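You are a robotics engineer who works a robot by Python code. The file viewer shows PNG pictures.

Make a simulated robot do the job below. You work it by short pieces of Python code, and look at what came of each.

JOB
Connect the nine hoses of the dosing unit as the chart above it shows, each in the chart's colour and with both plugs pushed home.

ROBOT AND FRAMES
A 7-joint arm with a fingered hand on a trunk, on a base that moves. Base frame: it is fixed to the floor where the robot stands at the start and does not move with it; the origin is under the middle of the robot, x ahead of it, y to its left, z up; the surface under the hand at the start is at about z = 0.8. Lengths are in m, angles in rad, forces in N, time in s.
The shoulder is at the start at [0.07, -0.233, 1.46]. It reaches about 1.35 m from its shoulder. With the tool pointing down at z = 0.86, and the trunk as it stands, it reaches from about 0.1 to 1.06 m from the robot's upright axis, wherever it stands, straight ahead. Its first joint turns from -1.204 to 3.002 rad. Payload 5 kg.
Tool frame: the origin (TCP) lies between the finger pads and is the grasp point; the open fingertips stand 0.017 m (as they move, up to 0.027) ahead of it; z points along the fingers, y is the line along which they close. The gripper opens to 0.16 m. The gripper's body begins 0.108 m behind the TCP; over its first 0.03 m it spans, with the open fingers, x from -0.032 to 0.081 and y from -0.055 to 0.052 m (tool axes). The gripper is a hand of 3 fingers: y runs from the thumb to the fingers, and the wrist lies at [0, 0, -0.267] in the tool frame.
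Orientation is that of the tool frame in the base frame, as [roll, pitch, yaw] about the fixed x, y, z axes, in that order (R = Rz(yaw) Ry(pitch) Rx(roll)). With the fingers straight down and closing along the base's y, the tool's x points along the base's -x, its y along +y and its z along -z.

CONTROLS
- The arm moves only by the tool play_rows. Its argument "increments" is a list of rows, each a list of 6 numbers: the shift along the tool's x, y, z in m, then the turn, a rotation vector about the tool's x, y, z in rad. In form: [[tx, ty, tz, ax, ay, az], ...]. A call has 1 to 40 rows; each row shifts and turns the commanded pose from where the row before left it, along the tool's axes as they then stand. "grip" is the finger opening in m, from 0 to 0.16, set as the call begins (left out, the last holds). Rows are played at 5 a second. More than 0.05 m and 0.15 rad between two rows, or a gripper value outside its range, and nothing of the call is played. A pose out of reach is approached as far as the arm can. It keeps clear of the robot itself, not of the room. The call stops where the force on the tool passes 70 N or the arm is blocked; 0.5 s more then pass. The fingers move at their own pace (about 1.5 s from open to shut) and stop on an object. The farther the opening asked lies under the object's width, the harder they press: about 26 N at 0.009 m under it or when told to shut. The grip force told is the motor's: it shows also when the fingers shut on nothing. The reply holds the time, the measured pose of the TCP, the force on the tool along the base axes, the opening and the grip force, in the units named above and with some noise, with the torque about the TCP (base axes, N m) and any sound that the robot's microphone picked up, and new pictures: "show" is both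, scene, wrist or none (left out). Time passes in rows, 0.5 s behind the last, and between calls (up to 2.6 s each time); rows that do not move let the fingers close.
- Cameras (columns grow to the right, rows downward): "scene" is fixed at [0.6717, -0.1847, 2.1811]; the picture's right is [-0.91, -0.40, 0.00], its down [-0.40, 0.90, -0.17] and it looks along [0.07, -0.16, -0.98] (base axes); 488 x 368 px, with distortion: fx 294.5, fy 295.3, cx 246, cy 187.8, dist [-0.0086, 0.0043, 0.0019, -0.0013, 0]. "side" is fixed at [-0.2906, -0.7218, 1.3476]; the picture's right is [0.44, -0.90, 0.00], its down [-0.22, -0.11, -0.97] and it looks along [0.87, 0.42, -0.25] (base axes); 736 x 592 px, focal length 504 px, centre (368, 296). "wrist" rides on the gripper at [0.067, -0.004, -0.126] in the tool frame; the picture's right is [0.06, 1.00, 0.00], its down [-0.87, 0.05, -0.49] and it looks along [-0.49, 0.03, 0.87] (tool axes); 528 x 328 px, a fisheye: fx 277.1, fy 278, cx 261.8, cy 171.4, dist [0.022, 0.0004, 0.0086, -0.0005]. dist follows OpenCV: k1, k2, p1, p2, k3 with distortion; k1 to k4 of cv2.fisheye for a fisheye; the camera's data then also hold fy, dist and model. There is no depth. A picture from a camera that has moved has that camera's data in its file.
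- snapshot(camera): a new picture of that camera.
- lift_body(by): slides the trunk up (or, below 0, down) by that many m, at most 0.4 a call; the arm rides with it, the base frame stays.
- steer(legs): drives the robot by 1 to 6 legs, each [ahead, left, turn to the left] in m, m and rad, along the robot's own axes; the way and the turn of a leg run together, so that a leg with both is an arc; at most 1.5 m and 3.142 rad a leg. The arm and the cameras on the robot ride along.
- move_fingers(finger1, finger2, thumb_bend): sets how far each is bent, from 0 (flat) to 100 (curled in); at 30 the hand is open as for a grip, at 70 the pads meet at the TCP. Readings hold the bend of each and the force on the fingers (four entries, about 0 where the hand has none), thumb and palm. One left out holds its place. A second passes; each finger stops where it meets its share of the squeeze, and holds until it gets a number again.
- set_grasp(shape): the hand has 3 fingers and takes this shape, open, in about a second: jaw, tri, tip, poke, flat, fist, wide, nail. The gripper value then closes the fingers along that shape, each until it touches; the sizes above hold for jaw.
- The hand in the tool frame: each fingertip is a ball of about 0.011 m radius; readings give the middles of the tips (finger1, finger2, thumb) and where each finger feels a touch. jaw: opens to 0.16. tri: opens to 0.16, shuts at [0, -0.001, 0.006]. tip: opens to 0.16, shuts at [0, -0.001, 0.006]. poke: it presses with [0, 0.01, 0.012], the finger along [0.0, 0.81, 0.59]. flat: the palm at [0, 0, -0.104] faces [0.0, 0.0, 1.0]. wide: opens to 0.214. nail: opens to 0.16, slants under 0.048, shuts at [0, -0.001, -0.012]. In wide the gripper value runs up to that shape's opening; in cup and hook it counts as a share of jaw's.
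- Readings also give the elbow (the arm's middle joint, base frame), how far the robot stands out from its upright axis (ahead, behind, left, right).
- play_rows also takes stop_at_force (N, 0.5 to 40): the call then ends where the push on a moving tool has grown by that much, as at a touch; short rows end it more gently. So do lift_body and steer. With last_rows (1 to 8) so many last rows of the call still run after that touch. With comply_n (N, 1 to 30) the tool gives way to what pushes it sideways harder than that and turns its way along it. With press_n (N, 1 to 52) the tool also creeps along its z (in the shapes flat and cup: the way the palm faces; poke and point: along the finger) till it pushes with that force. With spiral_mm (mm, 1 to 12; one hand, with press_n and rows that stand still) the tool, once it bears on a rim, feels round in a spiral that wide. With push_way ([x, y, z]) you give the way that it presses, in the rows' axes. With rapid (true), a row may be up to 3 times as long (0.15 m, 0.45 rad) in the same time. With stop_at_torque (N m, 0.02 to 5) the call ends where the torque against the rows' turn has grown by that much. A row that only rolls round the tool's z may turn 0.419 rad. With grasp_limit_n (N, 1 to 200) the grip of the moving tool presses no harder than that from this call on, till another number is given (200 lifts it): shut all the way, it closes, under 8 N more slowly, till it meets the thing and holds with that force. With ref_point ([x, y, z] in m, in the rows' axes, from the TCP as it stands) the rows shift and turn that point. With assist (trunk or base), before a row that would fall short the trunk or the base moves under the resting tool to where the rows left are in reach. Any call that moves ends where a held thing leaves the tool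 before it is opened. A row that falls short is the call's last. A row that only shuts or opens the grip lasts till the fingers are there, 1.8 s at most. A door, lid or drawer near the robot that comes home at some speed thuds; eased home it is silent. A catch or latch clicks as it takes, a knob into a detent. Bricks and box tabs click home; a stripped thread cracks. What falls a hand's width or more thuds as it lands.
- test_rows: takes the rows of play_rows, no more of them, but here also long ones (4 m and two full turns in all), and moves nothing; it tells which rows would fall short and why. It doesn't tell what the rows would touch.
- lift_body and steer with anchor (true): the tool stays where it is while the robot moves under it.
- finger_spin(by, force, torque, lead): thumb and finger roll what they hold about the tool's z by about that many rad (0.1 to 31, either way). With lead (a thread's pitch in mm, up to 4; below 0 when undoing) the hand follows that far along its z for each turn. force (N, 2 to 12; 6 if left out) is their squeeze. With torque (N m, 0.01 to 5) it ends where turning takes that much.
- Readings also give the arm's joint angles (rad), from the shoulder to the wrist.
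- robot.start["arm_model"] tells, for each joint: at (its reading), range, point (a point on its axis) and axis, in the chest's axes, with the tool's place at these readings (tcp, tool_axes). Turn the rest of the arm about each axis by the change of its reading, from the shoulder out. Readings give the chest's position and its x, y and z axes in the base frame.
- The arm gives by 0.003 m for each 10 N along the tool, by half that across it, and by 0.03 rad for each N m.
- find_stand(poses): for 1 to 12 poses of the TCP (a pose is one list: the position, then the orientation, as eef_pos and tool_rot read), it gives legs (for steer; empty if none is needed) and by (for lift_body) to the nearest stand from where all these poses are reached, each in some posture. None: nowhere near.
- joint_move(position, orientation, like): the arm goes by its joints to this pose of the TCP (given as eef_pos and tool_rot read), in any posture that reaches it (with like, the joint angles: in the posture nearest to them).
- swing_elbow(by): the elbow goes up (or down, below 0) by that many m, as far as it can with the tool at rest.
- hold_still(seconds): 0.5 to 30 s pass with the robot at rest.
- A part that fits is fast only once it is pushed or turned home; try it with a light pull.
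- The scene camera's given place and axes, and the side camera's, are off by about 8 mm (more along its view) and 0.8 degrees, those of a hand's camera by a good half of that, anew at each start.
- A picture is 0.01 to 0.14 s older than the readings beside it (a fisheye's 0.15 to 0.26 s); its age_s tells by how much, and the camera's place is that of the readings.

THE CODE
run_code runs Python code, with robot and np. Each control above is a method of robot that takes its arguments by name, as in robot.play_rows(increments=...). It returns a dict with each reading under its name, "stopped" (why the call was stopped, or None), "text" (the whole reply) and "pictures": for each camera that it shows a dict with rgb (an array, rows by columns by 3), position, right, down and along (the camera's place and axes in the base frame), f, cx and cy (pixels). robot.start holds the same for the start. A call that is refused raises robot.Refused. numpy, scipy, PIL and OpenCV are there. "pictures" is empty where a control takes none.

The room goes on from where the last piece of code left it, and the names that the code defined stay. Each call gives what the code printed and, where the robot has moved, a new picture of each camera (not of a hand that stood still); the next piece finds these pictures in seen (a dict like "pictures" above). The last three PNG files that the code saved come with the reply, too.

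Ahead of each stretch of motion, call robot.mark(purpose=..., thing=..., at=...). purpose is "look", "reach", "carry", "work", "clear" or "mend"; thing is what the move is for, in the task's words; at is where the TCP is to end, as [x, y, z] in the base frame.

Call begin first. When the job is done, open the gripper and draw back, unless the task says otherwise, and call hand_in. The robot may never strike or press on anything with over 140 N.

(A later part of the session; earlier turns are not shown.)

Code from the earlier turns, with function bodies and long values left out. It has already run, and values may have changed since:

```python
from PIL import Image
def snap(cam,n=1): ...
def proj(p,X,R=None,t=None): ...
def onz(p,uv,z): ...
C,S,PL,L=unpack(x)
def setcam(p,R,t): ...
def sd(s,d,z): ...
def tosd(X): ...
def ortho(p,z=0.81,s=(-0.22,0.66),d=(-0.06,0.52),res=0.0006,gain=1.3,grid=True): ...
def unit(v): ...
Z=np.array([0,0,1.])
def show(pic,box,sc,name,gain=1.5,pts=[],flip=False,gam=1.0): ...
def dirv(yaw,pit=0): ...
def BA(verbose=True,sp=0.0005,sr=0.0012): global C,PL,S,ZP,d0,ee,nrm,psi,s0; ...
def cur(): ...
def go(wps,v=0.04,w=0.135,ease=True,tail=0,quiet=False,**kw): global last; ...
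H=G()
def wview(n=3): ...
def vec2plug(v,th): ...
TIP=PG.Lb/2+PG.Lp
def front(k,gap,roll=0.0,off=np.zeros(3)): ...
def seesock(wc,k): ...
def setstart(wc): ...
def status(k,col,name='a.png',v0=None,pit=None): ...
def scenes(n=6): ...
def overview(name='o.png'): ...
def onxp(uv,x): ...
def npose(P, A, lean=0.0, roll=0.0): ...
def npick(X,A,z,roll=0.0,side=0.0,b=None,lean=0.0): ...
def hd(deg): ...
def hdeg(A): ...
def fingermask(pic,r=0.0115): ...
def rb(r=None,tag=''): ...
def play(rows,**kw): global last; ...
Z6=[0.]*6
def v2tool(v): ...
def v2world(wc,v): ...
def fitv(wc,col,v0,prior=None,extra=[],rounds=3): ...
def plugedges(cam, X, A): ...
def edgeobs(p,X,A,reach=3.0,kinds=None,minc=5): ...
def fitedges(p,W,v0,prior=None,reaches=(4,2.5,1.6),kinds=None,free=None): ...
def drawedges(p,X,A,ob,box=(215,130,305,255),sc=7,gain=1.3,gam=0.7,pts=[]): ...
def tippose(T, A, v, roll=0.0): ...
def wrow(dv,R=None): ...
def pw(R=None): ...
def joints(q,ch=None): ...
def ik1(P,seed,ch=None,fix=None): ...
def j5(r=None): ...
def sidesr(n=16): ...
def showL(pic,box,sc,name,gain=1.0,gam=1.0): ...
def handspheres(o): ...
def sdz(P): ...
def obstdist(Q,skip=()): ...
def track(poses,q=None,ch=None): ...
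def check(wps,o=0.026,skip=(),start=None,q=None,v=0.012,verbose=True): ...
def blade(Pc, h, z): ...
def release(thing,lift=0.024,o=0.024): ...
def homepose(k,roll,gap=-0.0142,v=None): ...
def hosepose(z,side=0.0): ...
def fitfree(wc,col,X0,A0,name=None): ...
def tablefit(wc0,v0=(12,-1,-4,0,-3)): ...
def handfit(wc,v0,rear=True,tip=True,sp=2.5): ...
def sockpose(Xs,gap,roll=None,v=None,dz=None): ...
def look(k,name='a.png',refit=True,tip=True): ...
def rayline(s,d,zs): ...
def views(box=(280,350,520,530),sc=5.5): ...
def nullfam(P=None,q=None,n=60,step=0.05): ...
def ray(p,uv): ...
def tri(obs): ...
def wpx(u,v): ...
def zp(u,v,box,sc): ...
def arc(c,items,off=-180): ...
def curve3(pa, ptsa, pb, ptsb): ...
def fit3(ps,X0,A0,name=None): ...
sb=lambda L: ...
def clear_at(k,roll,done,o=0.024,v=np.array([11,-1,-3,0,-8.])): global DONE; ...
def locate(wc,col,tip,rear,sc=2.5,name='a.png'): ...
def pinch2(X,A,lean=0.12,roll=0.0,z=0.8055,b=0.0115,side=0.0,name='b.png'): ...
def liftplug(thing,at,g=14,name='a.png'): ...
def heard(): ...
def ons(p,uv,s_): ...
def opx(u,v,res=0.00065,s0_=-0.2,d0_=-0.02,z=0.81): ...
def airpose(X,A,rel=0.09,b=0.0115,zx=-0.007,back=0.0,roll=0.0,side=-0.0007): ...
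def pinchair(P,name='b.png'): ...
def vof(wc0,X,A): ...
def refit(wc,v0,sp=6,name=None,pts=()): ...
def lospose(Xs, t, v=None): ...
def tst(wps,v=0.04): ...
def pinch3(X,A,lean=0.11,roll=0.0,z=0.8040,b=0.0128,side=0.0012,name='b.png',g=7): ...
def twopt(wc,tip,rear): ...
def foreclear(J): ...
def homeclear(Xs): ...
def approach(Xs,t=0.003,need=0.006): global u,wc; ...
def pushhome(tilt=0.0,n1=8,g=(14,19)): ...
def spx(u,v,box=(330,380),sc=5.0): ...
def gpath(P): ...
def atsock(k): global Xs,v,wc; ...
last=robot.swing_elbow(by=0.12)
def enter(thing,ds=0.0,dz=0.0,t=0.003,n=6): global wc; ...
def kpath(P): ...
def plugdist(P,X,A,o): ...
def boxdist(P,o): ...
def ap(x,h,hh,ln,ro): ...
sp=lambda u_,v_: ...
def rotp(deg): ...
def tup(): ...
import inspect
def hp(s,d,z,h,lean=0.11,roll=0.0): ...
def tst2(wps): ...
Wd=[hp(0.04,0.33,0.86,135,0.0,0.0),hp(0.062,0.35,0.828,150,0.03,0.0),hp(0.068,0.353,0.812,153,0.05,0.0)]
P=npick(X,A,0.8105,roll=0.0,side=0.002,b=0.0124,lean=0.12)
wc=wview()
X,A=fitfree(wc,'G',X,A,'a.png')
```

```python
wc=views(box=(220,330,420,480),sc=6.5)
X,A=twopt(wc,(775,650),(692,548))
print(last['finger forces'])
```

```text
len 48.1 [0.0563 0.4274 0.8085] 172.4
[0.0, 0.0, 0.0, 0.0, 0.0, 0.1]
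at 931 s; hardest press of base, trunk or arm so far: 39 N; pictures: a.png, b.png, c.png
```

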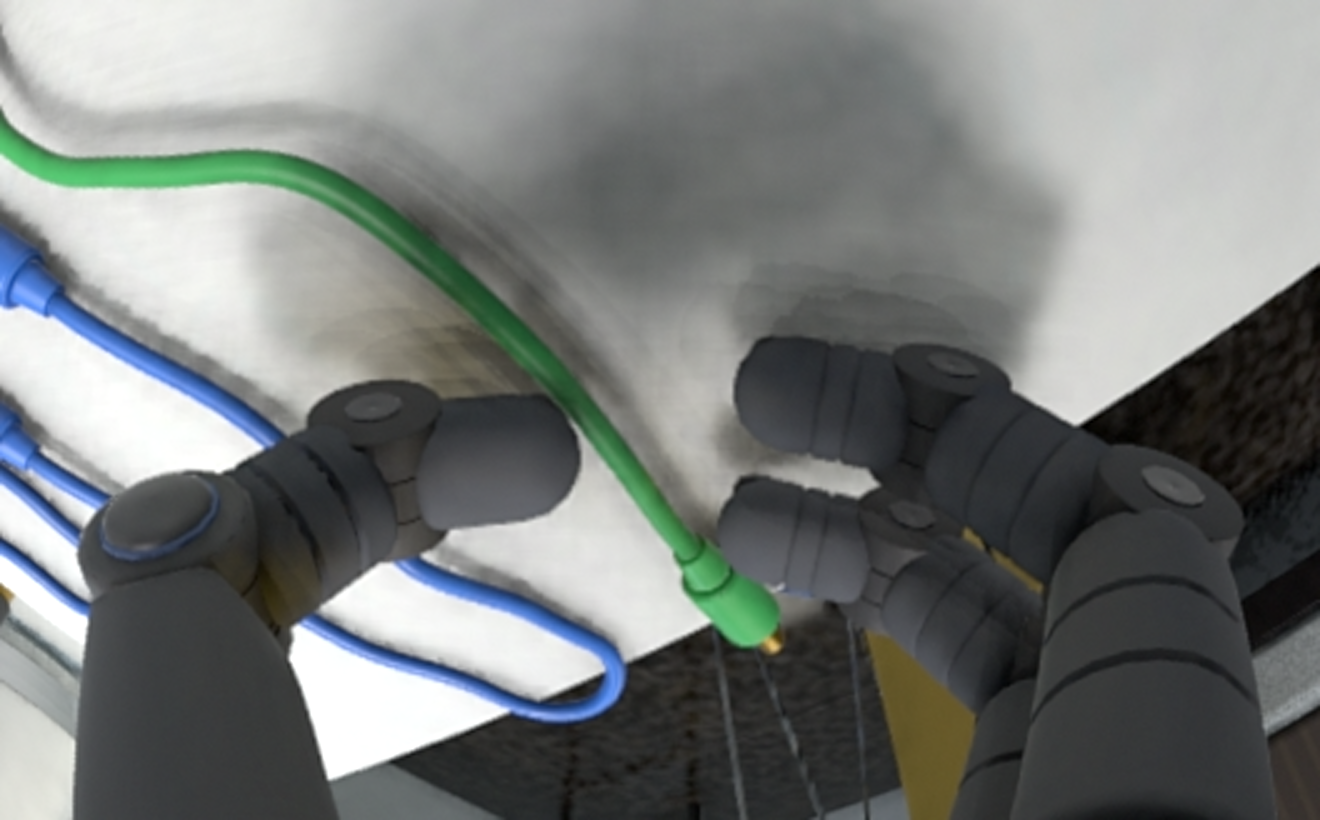

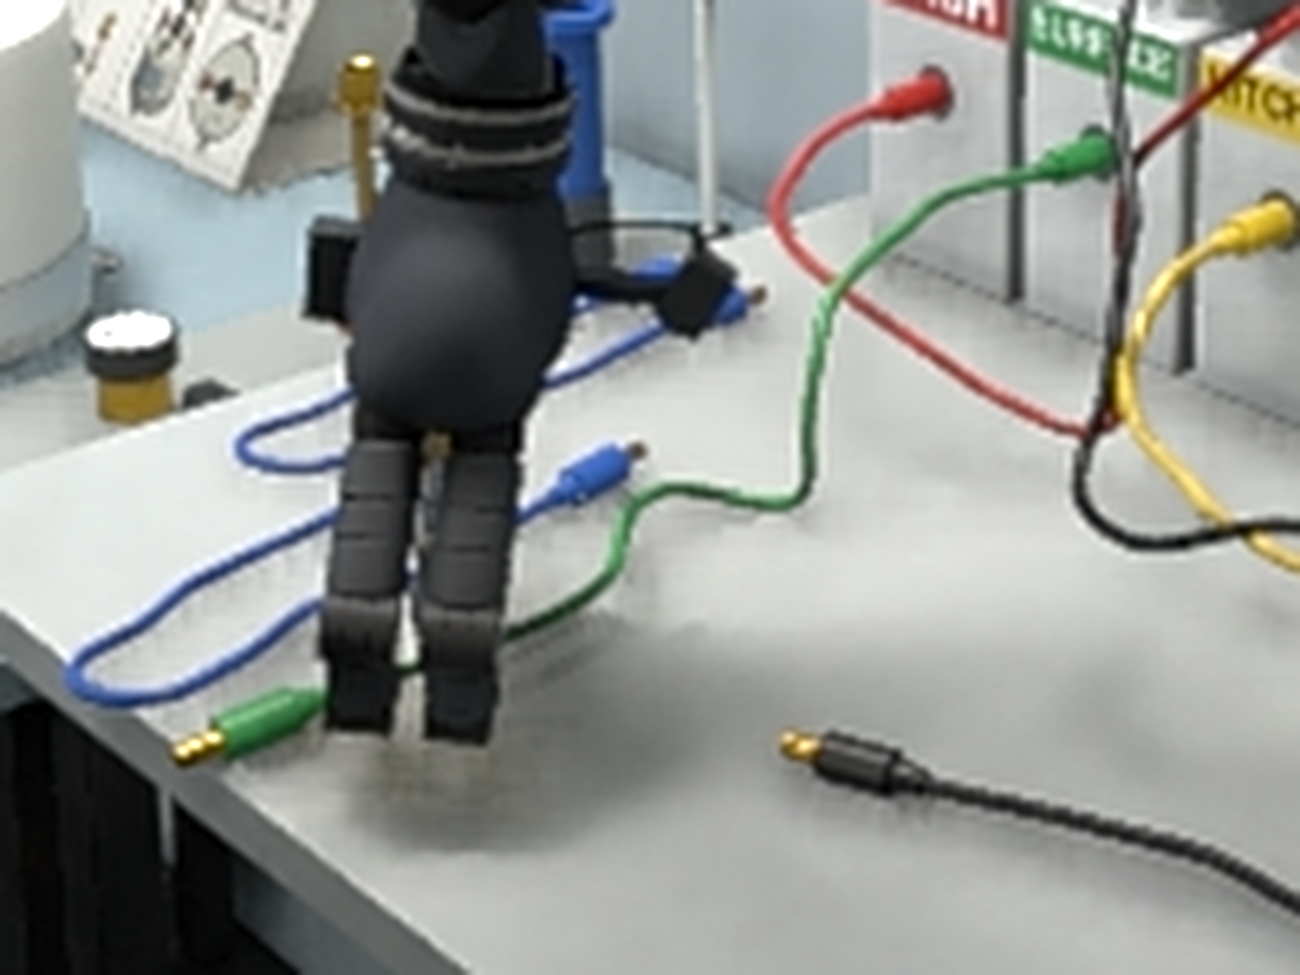

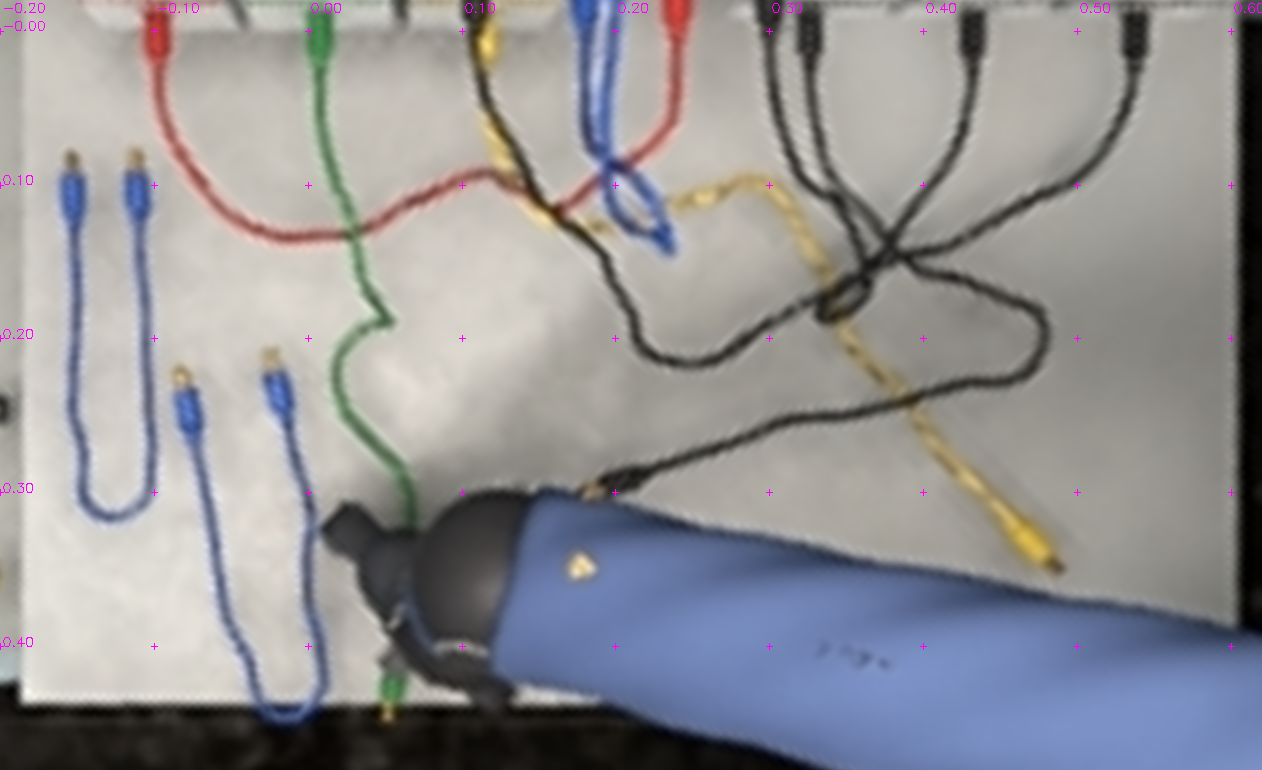

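```python
X=sd(0.056,0.425,ZP); A=hd(172)
setstart(wc)
go([hp(0.069,0.378,0.822,150,0.12,0.0),npick(X,A,0.832,b=0.0124,lean=0.12)],v=0.015,w=0.11,tail=3)
wc=wview(); show(wc,(0,0,528,328),2.5,'a.png',1.2,gam=0.8)
sv=sidesr(8); showL(sv,(230,400,330,470),12,'b.png',1.5,0.85)
```

```text
t 933.4 tcp [0.0596 0.4114 0.8314] F(s,in,z) [-0.1 -0.2 -0.1] ff [0.1, 0.0, 0.1] open 0.0259 tips [[14.2, 23.9, -12.9], [-15.1, 24.1, -11.5], [0.0, -25.1, -12.4]]
  > hardest press of base, trunk or arm so far: 39 N
  > stops so far: 1
at 933 s; hardest press of base, trunk or arm so far: 39 N; pictures: scene, wrist, side, a.png, b.png
```

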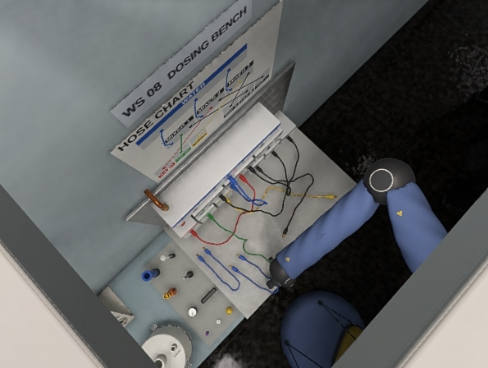

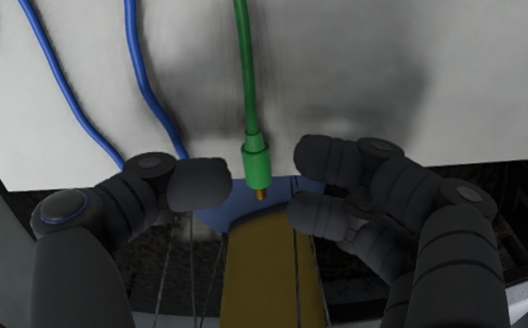

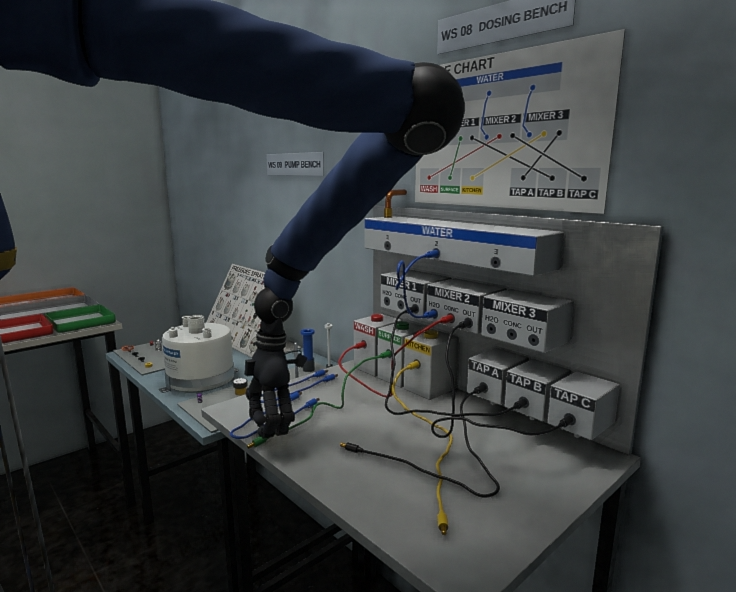

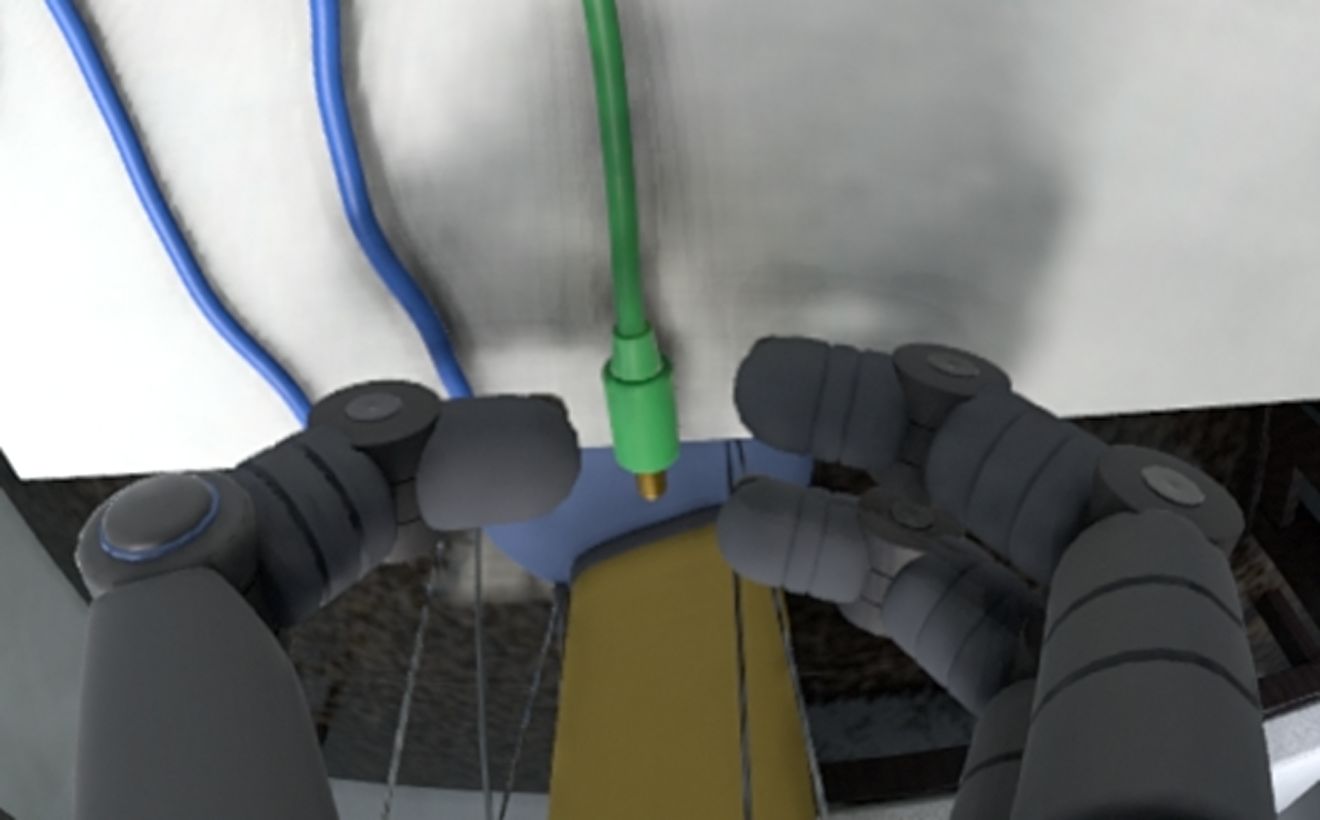

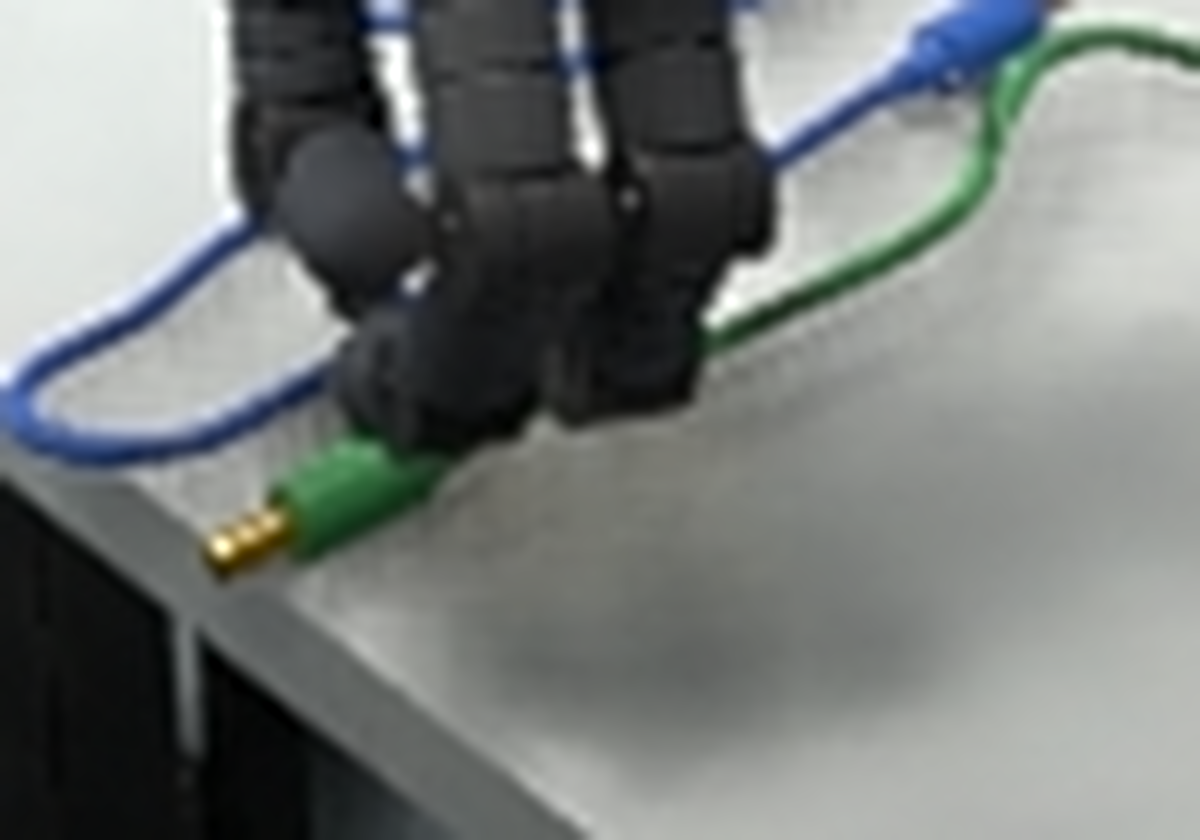

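```python
X,A=locate(wc,'G',(653,500),(632,330))
def fittilt(wc,X,A,name='a.png'):
    def Wf(v):
        pt=np.radians(v[3]); return (np.array([v[0]/1000,v[1]/1000,ZP+0.0124*abs(np.sin(pt))]),dirv(np.radians(v[2]),pt))
    out=[]
    for p0 in (0,-5,-10):
        X0=X+unit(wc['position']-X)*0.0124*abs(np.sin(np.radians(p0)))/unit(wc['position']-X)[2] if 'position' in wc else X
        v_,ob,r=fitedges(wc,Wf,[X0[0]*1000,X0[1]*1000,np.degrees(np.arctan2(A[1],A[0])),p0],prior={3:(p0,10.0)},reaches=(2.5,1.6),kinds=(0,1,2,3,4,5)); X2,A2=Wf(v_)
        print(p0,tosd(X2).round(4),round(hdeg(A2),1),'pitch',v_[3].round(1),'res',np.sqrt(np.mean(r**2)).round(3),len(ob)); out.append((np.sqrt(np.mean(r**2)),X2,A2,ob))
    _,X2,A2,ob=min(out,key=lambda o:o[0]); c=proj(wc,X2)[0]
    Image.fromarray(drawedges(wc,X2,A2,ob,box=(int(c[0])-60,int(c[1])-50,int(c[0])+60,int(c[1])+50),sc=9)).save(name); return X2,A2
Xt,At=fittilt(wc,X,A)
```

```text
fit [0.055  0.4231 0.8085] -179.8 pitch -5.2 vs area fit [-0.1  0.1  0. ] -0.2 res 0.25 66 in tool [-9.1 -1.2 24.2]
0 [0.055  0.4213 0.8089] -178.9 pitch -1.7 res 0.935 77
-5 [0.0551 0.4217 0.8093] -179.6 pitch -3.7 res 0.71 76
-10 [0.0553 0.4222 0.81  ] -180.0 pitch -6.9 res 0.599 66
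at 933 s; hardest press of base, trunk or arm so far: 39 N; pictures: a.png
```

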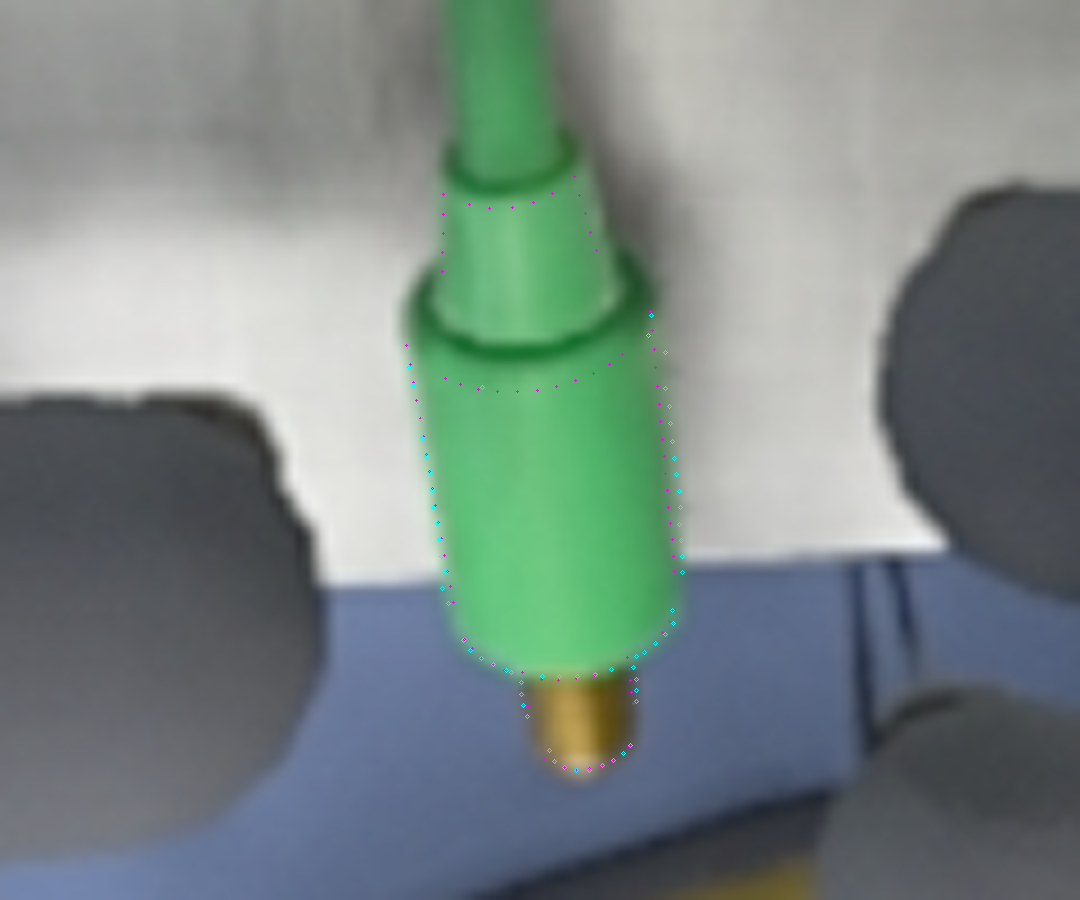

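```python
def Wf(v): return (np.array([v[0],v[1],v[4]])/1000,dirv(np.radians(v[2]),np.radians(v[3])))
cp=wc['position'] if 'position' in wc else None
for z0,p0 in ((0.810,-6),(0.813,-6),(0.816,-6),(0.813,-2)):
    X0=onz(wc,proj(wc,Xt)[0],z0)
    v_,ob,r=fitedges(wc,Wf,[X0[0]*1000,X0[1]*1000,np.degrees(np.arctan2(At[1],At[0])),p0,z0*1000],prior={3:(p0,10.0)},reaches=(2.5,1.6),kinds=(0,1,2,4,5)); X2,A2=Wf(v_)
    print(z0,p0,tosd(X2).round(4),round(hdeg(A2),1),'pitch',v_[3].round(1),'res',np.sqrt(np.mean(r**2)).round(3),len(ob))
# side camera check: pin tip and body front
tipw=wpx(653,492); tips=(230+222/12-0.5,400+555/12-0.5)
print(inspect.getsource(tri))
```

```text
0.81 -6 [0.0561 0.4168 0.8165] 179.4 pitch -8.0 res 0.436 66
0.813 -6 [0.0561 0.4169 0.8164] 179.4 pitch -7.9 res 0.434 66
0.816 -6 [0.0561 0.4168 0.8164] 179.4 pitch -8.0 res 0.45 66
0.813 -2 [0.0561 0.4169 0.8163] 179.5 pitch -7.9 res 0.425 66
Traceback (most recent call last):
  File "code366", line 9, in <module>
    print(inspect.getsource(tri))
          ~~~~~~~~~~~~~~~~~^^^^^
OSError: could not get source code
at 933 s; hardest press of base, trunk or arm so far: 39 N; pictures: none, as the robot has not moved
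```

```python
sv=sidesr(12); showL(sv,(240,425,280,455),28,'b.png',1.5,0.85)
Xf,Af=X2,A2
for nm,(Xc,Ac) in dict(low=(Xt,At),high=(Xf,Af)).items():
    uv=proj(sv,np.array([Xc+Ac*TIP,Xc+Ac*0.0124,Xc-Ac*0.0124])); print(nm,((uv-[240,425]+0.5)*28).round(0))
# reference: blue B2 plug lying flat, to see side-camera bias there
showL(sv,(296,392,336,422),28,'c.png',1.5,0.85)
scv=setcam(snap('scene',10),*C['scene']); Image.fromarray(ortho(scv,z=0.8085,s=(-0.06,0.1),d=(0.18,0.48),res=0.0003)).save('a.png')
```

```text
low [[215. 601.]
 [385. 513.]
 [676. 362.]]
high [[281. 507.]
 [451. 418.]
 [741. 264.]]
at 933 s; hardest press of base, trunk or arm so far: 39 N; pictures: b.png, c.png, a.png
```

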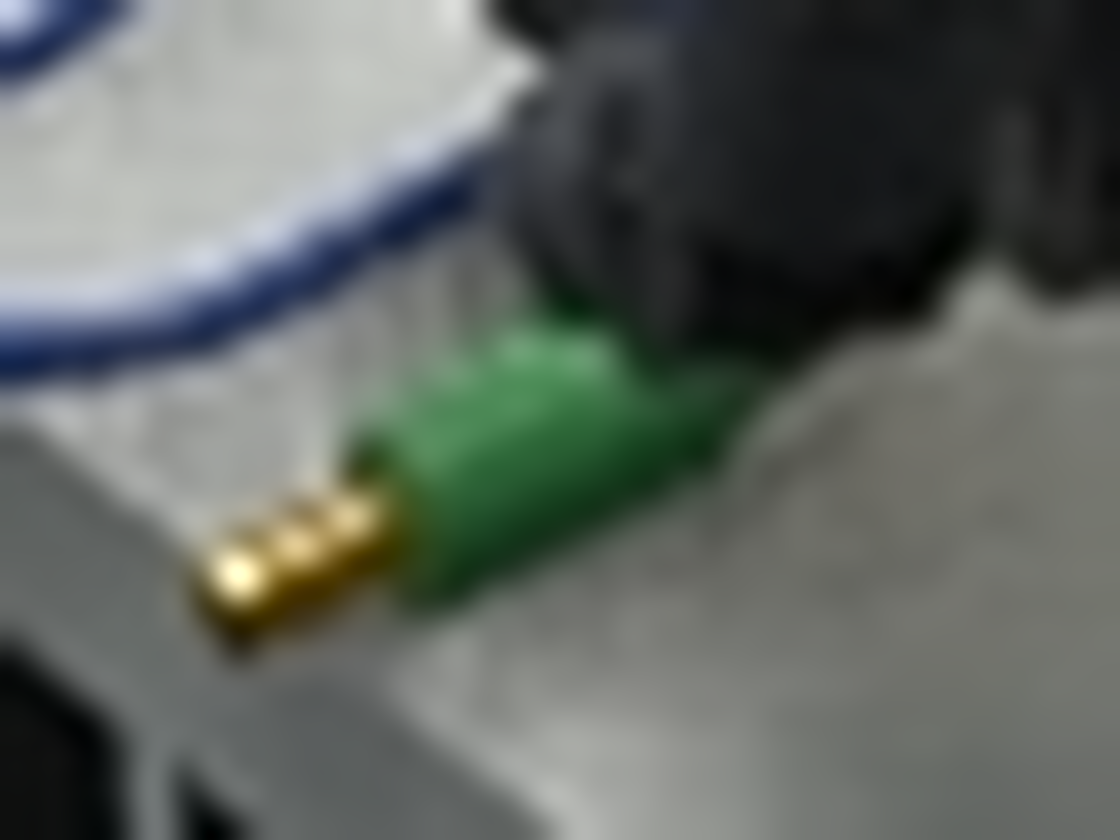

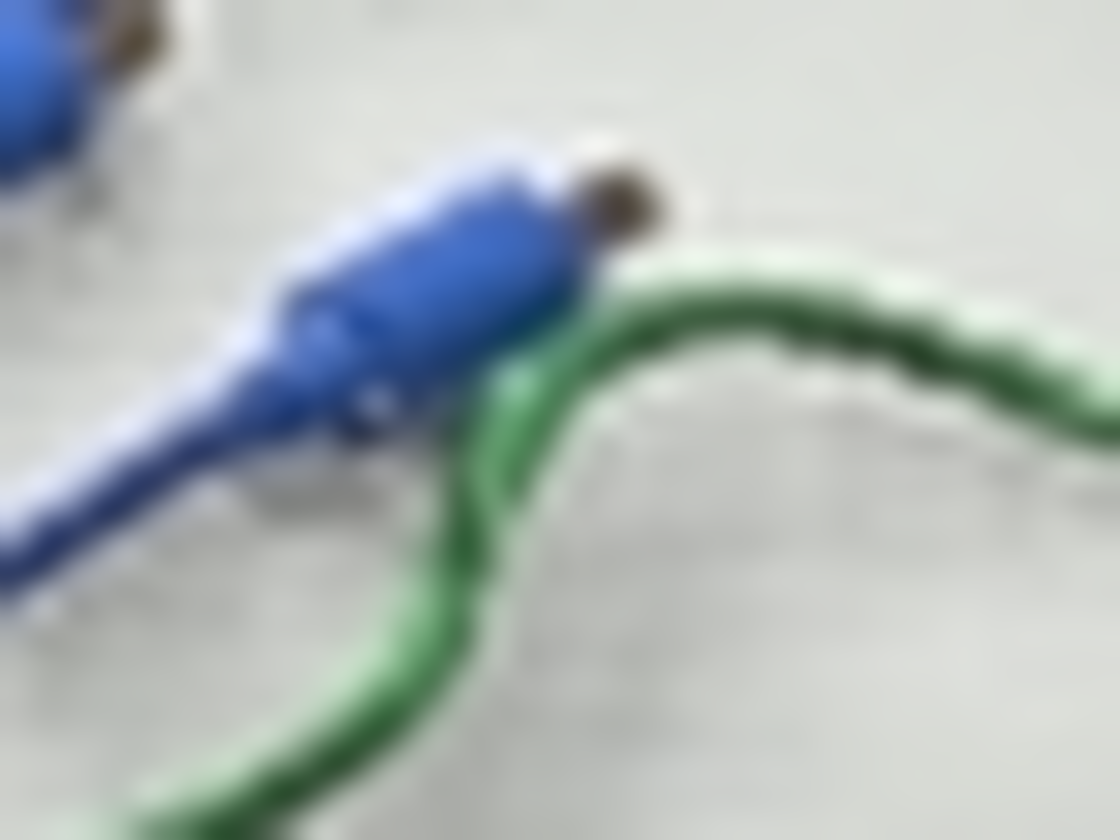

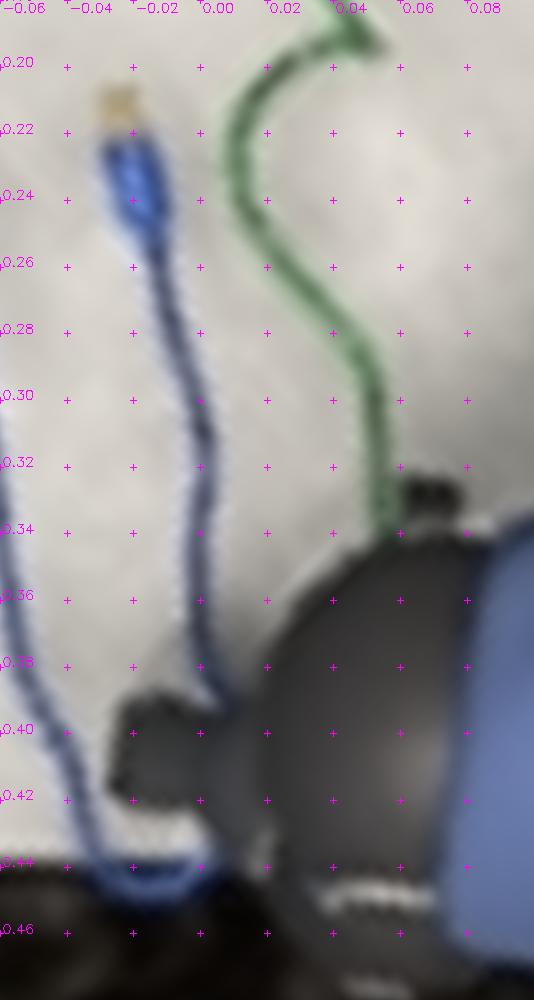

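```python
P=airpose(Xt,At,rel=0.135,b=0.012,zx=-0.0058,side=-0.0005); print(tosd(P[0]),boxdist(P,0.026))
```

```text
[0.0558 0.4103 0.804 ] {'table': (np.float64(4.0), 'thumb')}
at 933 s; hardest press of base, trunk or arm so far: 39 N; pictures: none, as the robot has not moved
```

```python
setstart(wc)
r=go([P],v=0.012,tail=1,stop_at_force=4)
play([Z6]*5,grip=0.0,grasp_limit_n=7)
wc=wview(); v=refit(wc,[12.5,-0.7,-4,0,-7],name='a.png')
sv=sidesr(8); showL(sv,(230,400,330,470),12,'b.png',1.5,0.85)
```

```text
t 935.0 tcp [0.0566 0.4098 0.8041] F(s,in,z) [-0.7  0.2  1.1] ff [0.0, 0.1, 0.0] open 0.0259 tips [[14.2, 23.9, -12.9], [-15.1, 24.1, -11.5], [0.0, -25.1, -12.4]]
  > hardest press of base, trunk or arm so far: 39 N
  > stops so far: 1
 t 936.9 tcp [0.0565 0.41   0.8041] F(s,in,z) [ 0.1  0.1 -0. ] ff [3.5, 3.0, 6.3] open 0.0053 tips [[15.2, 8.6, -10.8], [-14.5, 15.7, -11.8], [0.5, -16.9, -13.3]]
  > touch: [[0.0097, 0.0021, -0.0038], [-0.0177, 0.0069, -0.0059], [0.0005, -0.0088, -0.0055]]
  > hardest press of base, trunk or arm so far: 39 N
  > stops so far: 1
refit [12.5 -0.  -2.5  3.   0.6] score 29.0 {0: (11, -0.0), 1: (9, 0.18), 2: (5, -0.23), 3: (5, -0.13), 4: (1, 0.27), 5: (9, -0.23)}
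at 937 s; hardest press of base, trunk or arm so far: 39 N; pictures: scene, wrist, side, a.png, b.png
```

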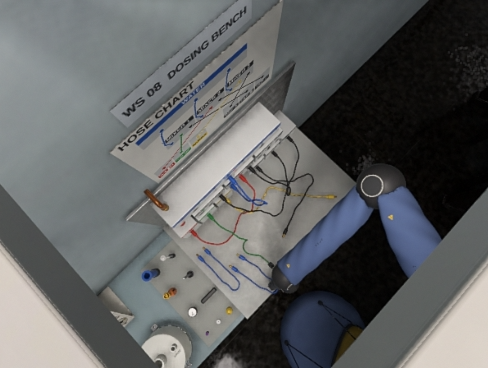

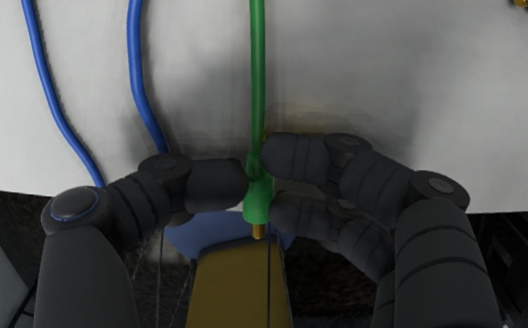

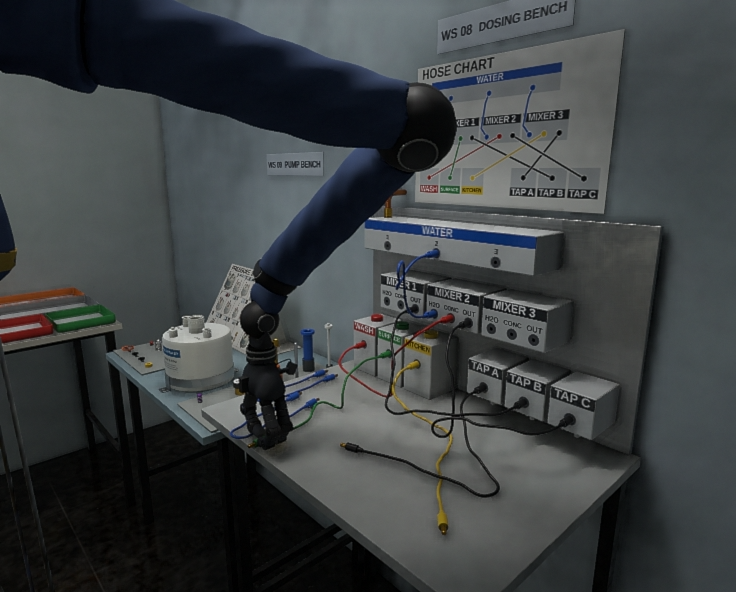

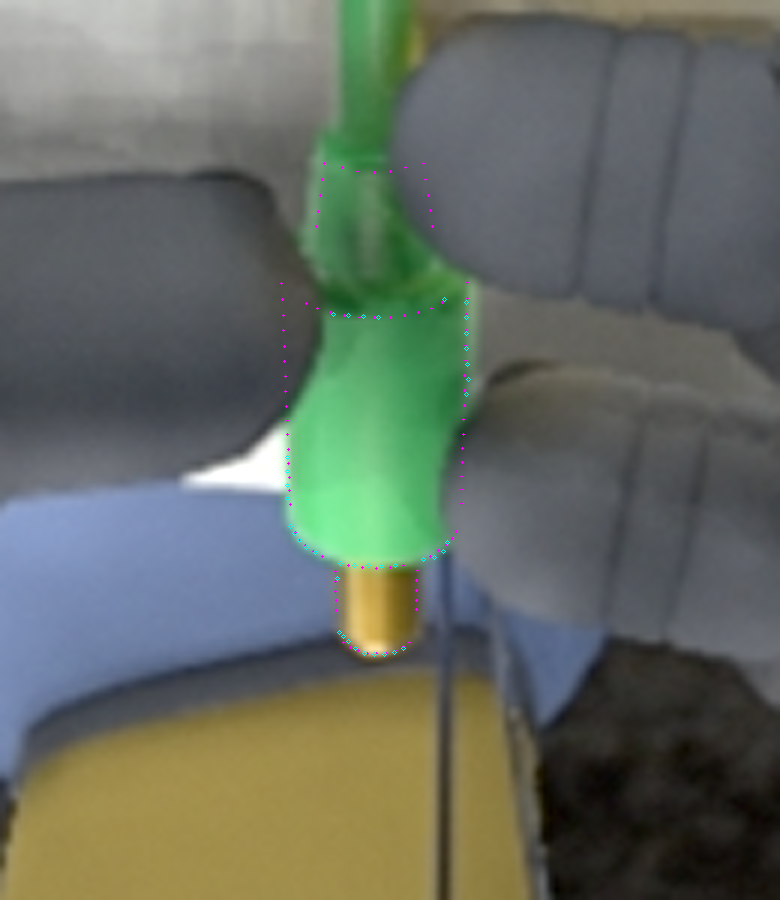

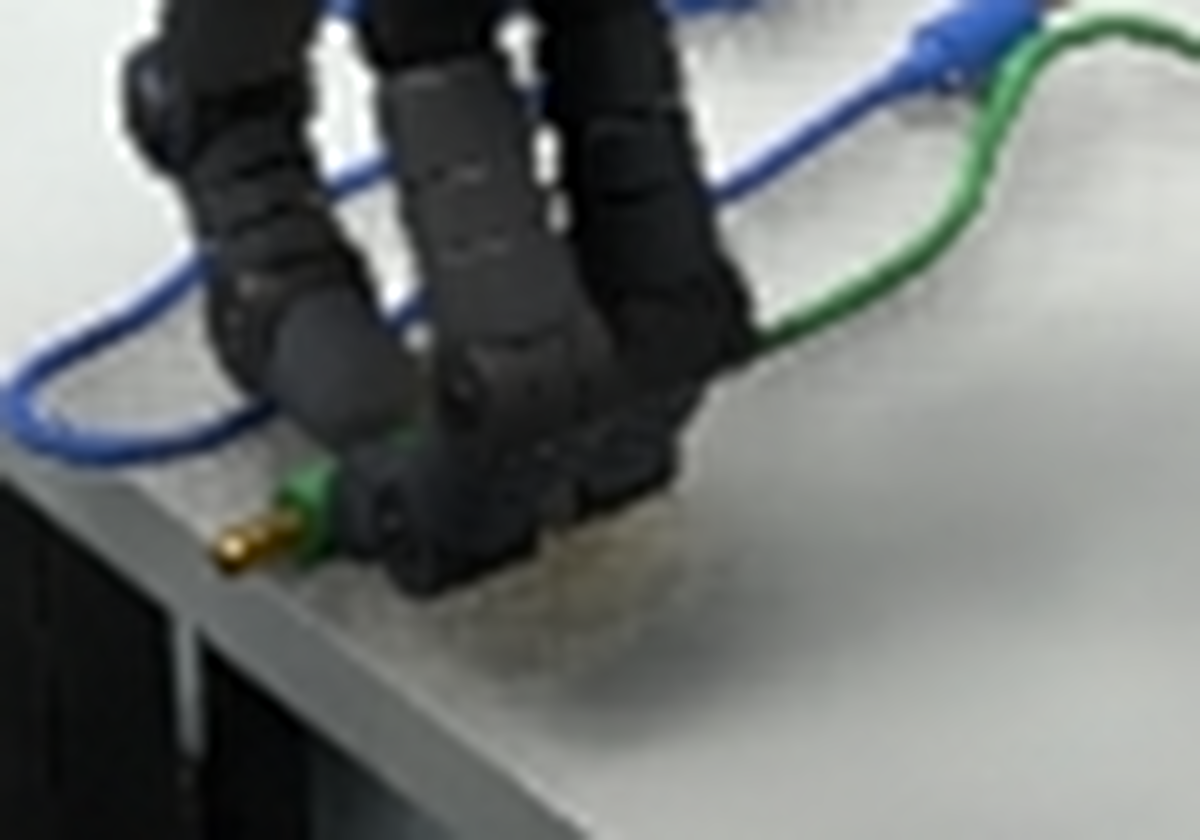

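```python
H.v=np.array([12.5,0.0,-3.0,3.0,-0.9]); H.roll=-0.28; H.dz=0.0; k='M1C'
Pend=sockpose(S[k]-Z*0.003,0.025); print(tosd(Pend[0]))
Wa=[hp(0.0565,0.405,0.825,178,0.03,0.0),hp(0.045,0.37,0.89,160,0.12,-0.03),hp(0.01,0.30,0.965,115,0.2,-0.1),hp(0.0,0.21,1.015,65,0.22,-0.18)]
print(tst2(Wa)); q=check(Wa+[hp(0.018,0.125,1.028,26,0.2,-0.26),hp(0.04,0.08,1.023,3,0.12,-0.28),Pend,sockpose(S[k],-0.0142)],o=0.006)
robot.mark(purpose='carry',thing='green hose plug to MIXER 1 CONC',at=[float(x) for x in Pend[0]])
go(Wa,v=0.02,w=0.11,grip=0.0,grasp_limit_n=12)
wc=views(box=(240,260,480,460),sc=5); v=refit(wc,H.v)
```

```text
[0.0503 0.0638 1.0185]
11
every row is in reach
fingertips at the last pose, as now bent (base frame): [[0.652, -0.13, 1.021], [0.668, -0.104, 1.027], [0.679, -0.138, 1.031]]
43 steps; {'mixers': (-6, 'frontf', 42), 'water': (-1, 'palm-150', 42), 'M1O': (6, 'thumb', 42), 'table': (16, 'thumb', 0)} q end [ 1.5   0.64 -1.82  1.24 -1.48 -0.17  1.06] min margin j5 -0.03 j5 [-0.041  0.035  1.369]
 t 942.0 tcp [-0.0007  0.2109  1.0144] F(s,in,z) [-1.   0.3 -0.7] ff [6.5, 4.4, 11.1] open 0.0042 tips [[15.2, 8.6, -10.8], [-14.4, 13.4, -12.3], [0.5, -16.9, -13.3]]
  > touch: [[0.0098, 0.0025, -0.0029], [-0.0179, 0.0057, -0.0048], [0.0008, -0.008, -0.0044]]
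  > hardest press of base, trunk or arm so far: 39 N
  > stops so far: 1
refit [12.5 -0.1 -2.1 -1.4  1.6] score 42.4 {0: (10, -0.08), 1: (6, -0.33), 2: (5, 0.08), 3: (9, -0.16), 4: (10, 0.47), 5: (9, 0.29)}
at 946 s; hardest press of base, trunk or arm so far: 39 N; pictures: scene, wrist, side, a.png, b.png, c.png
```

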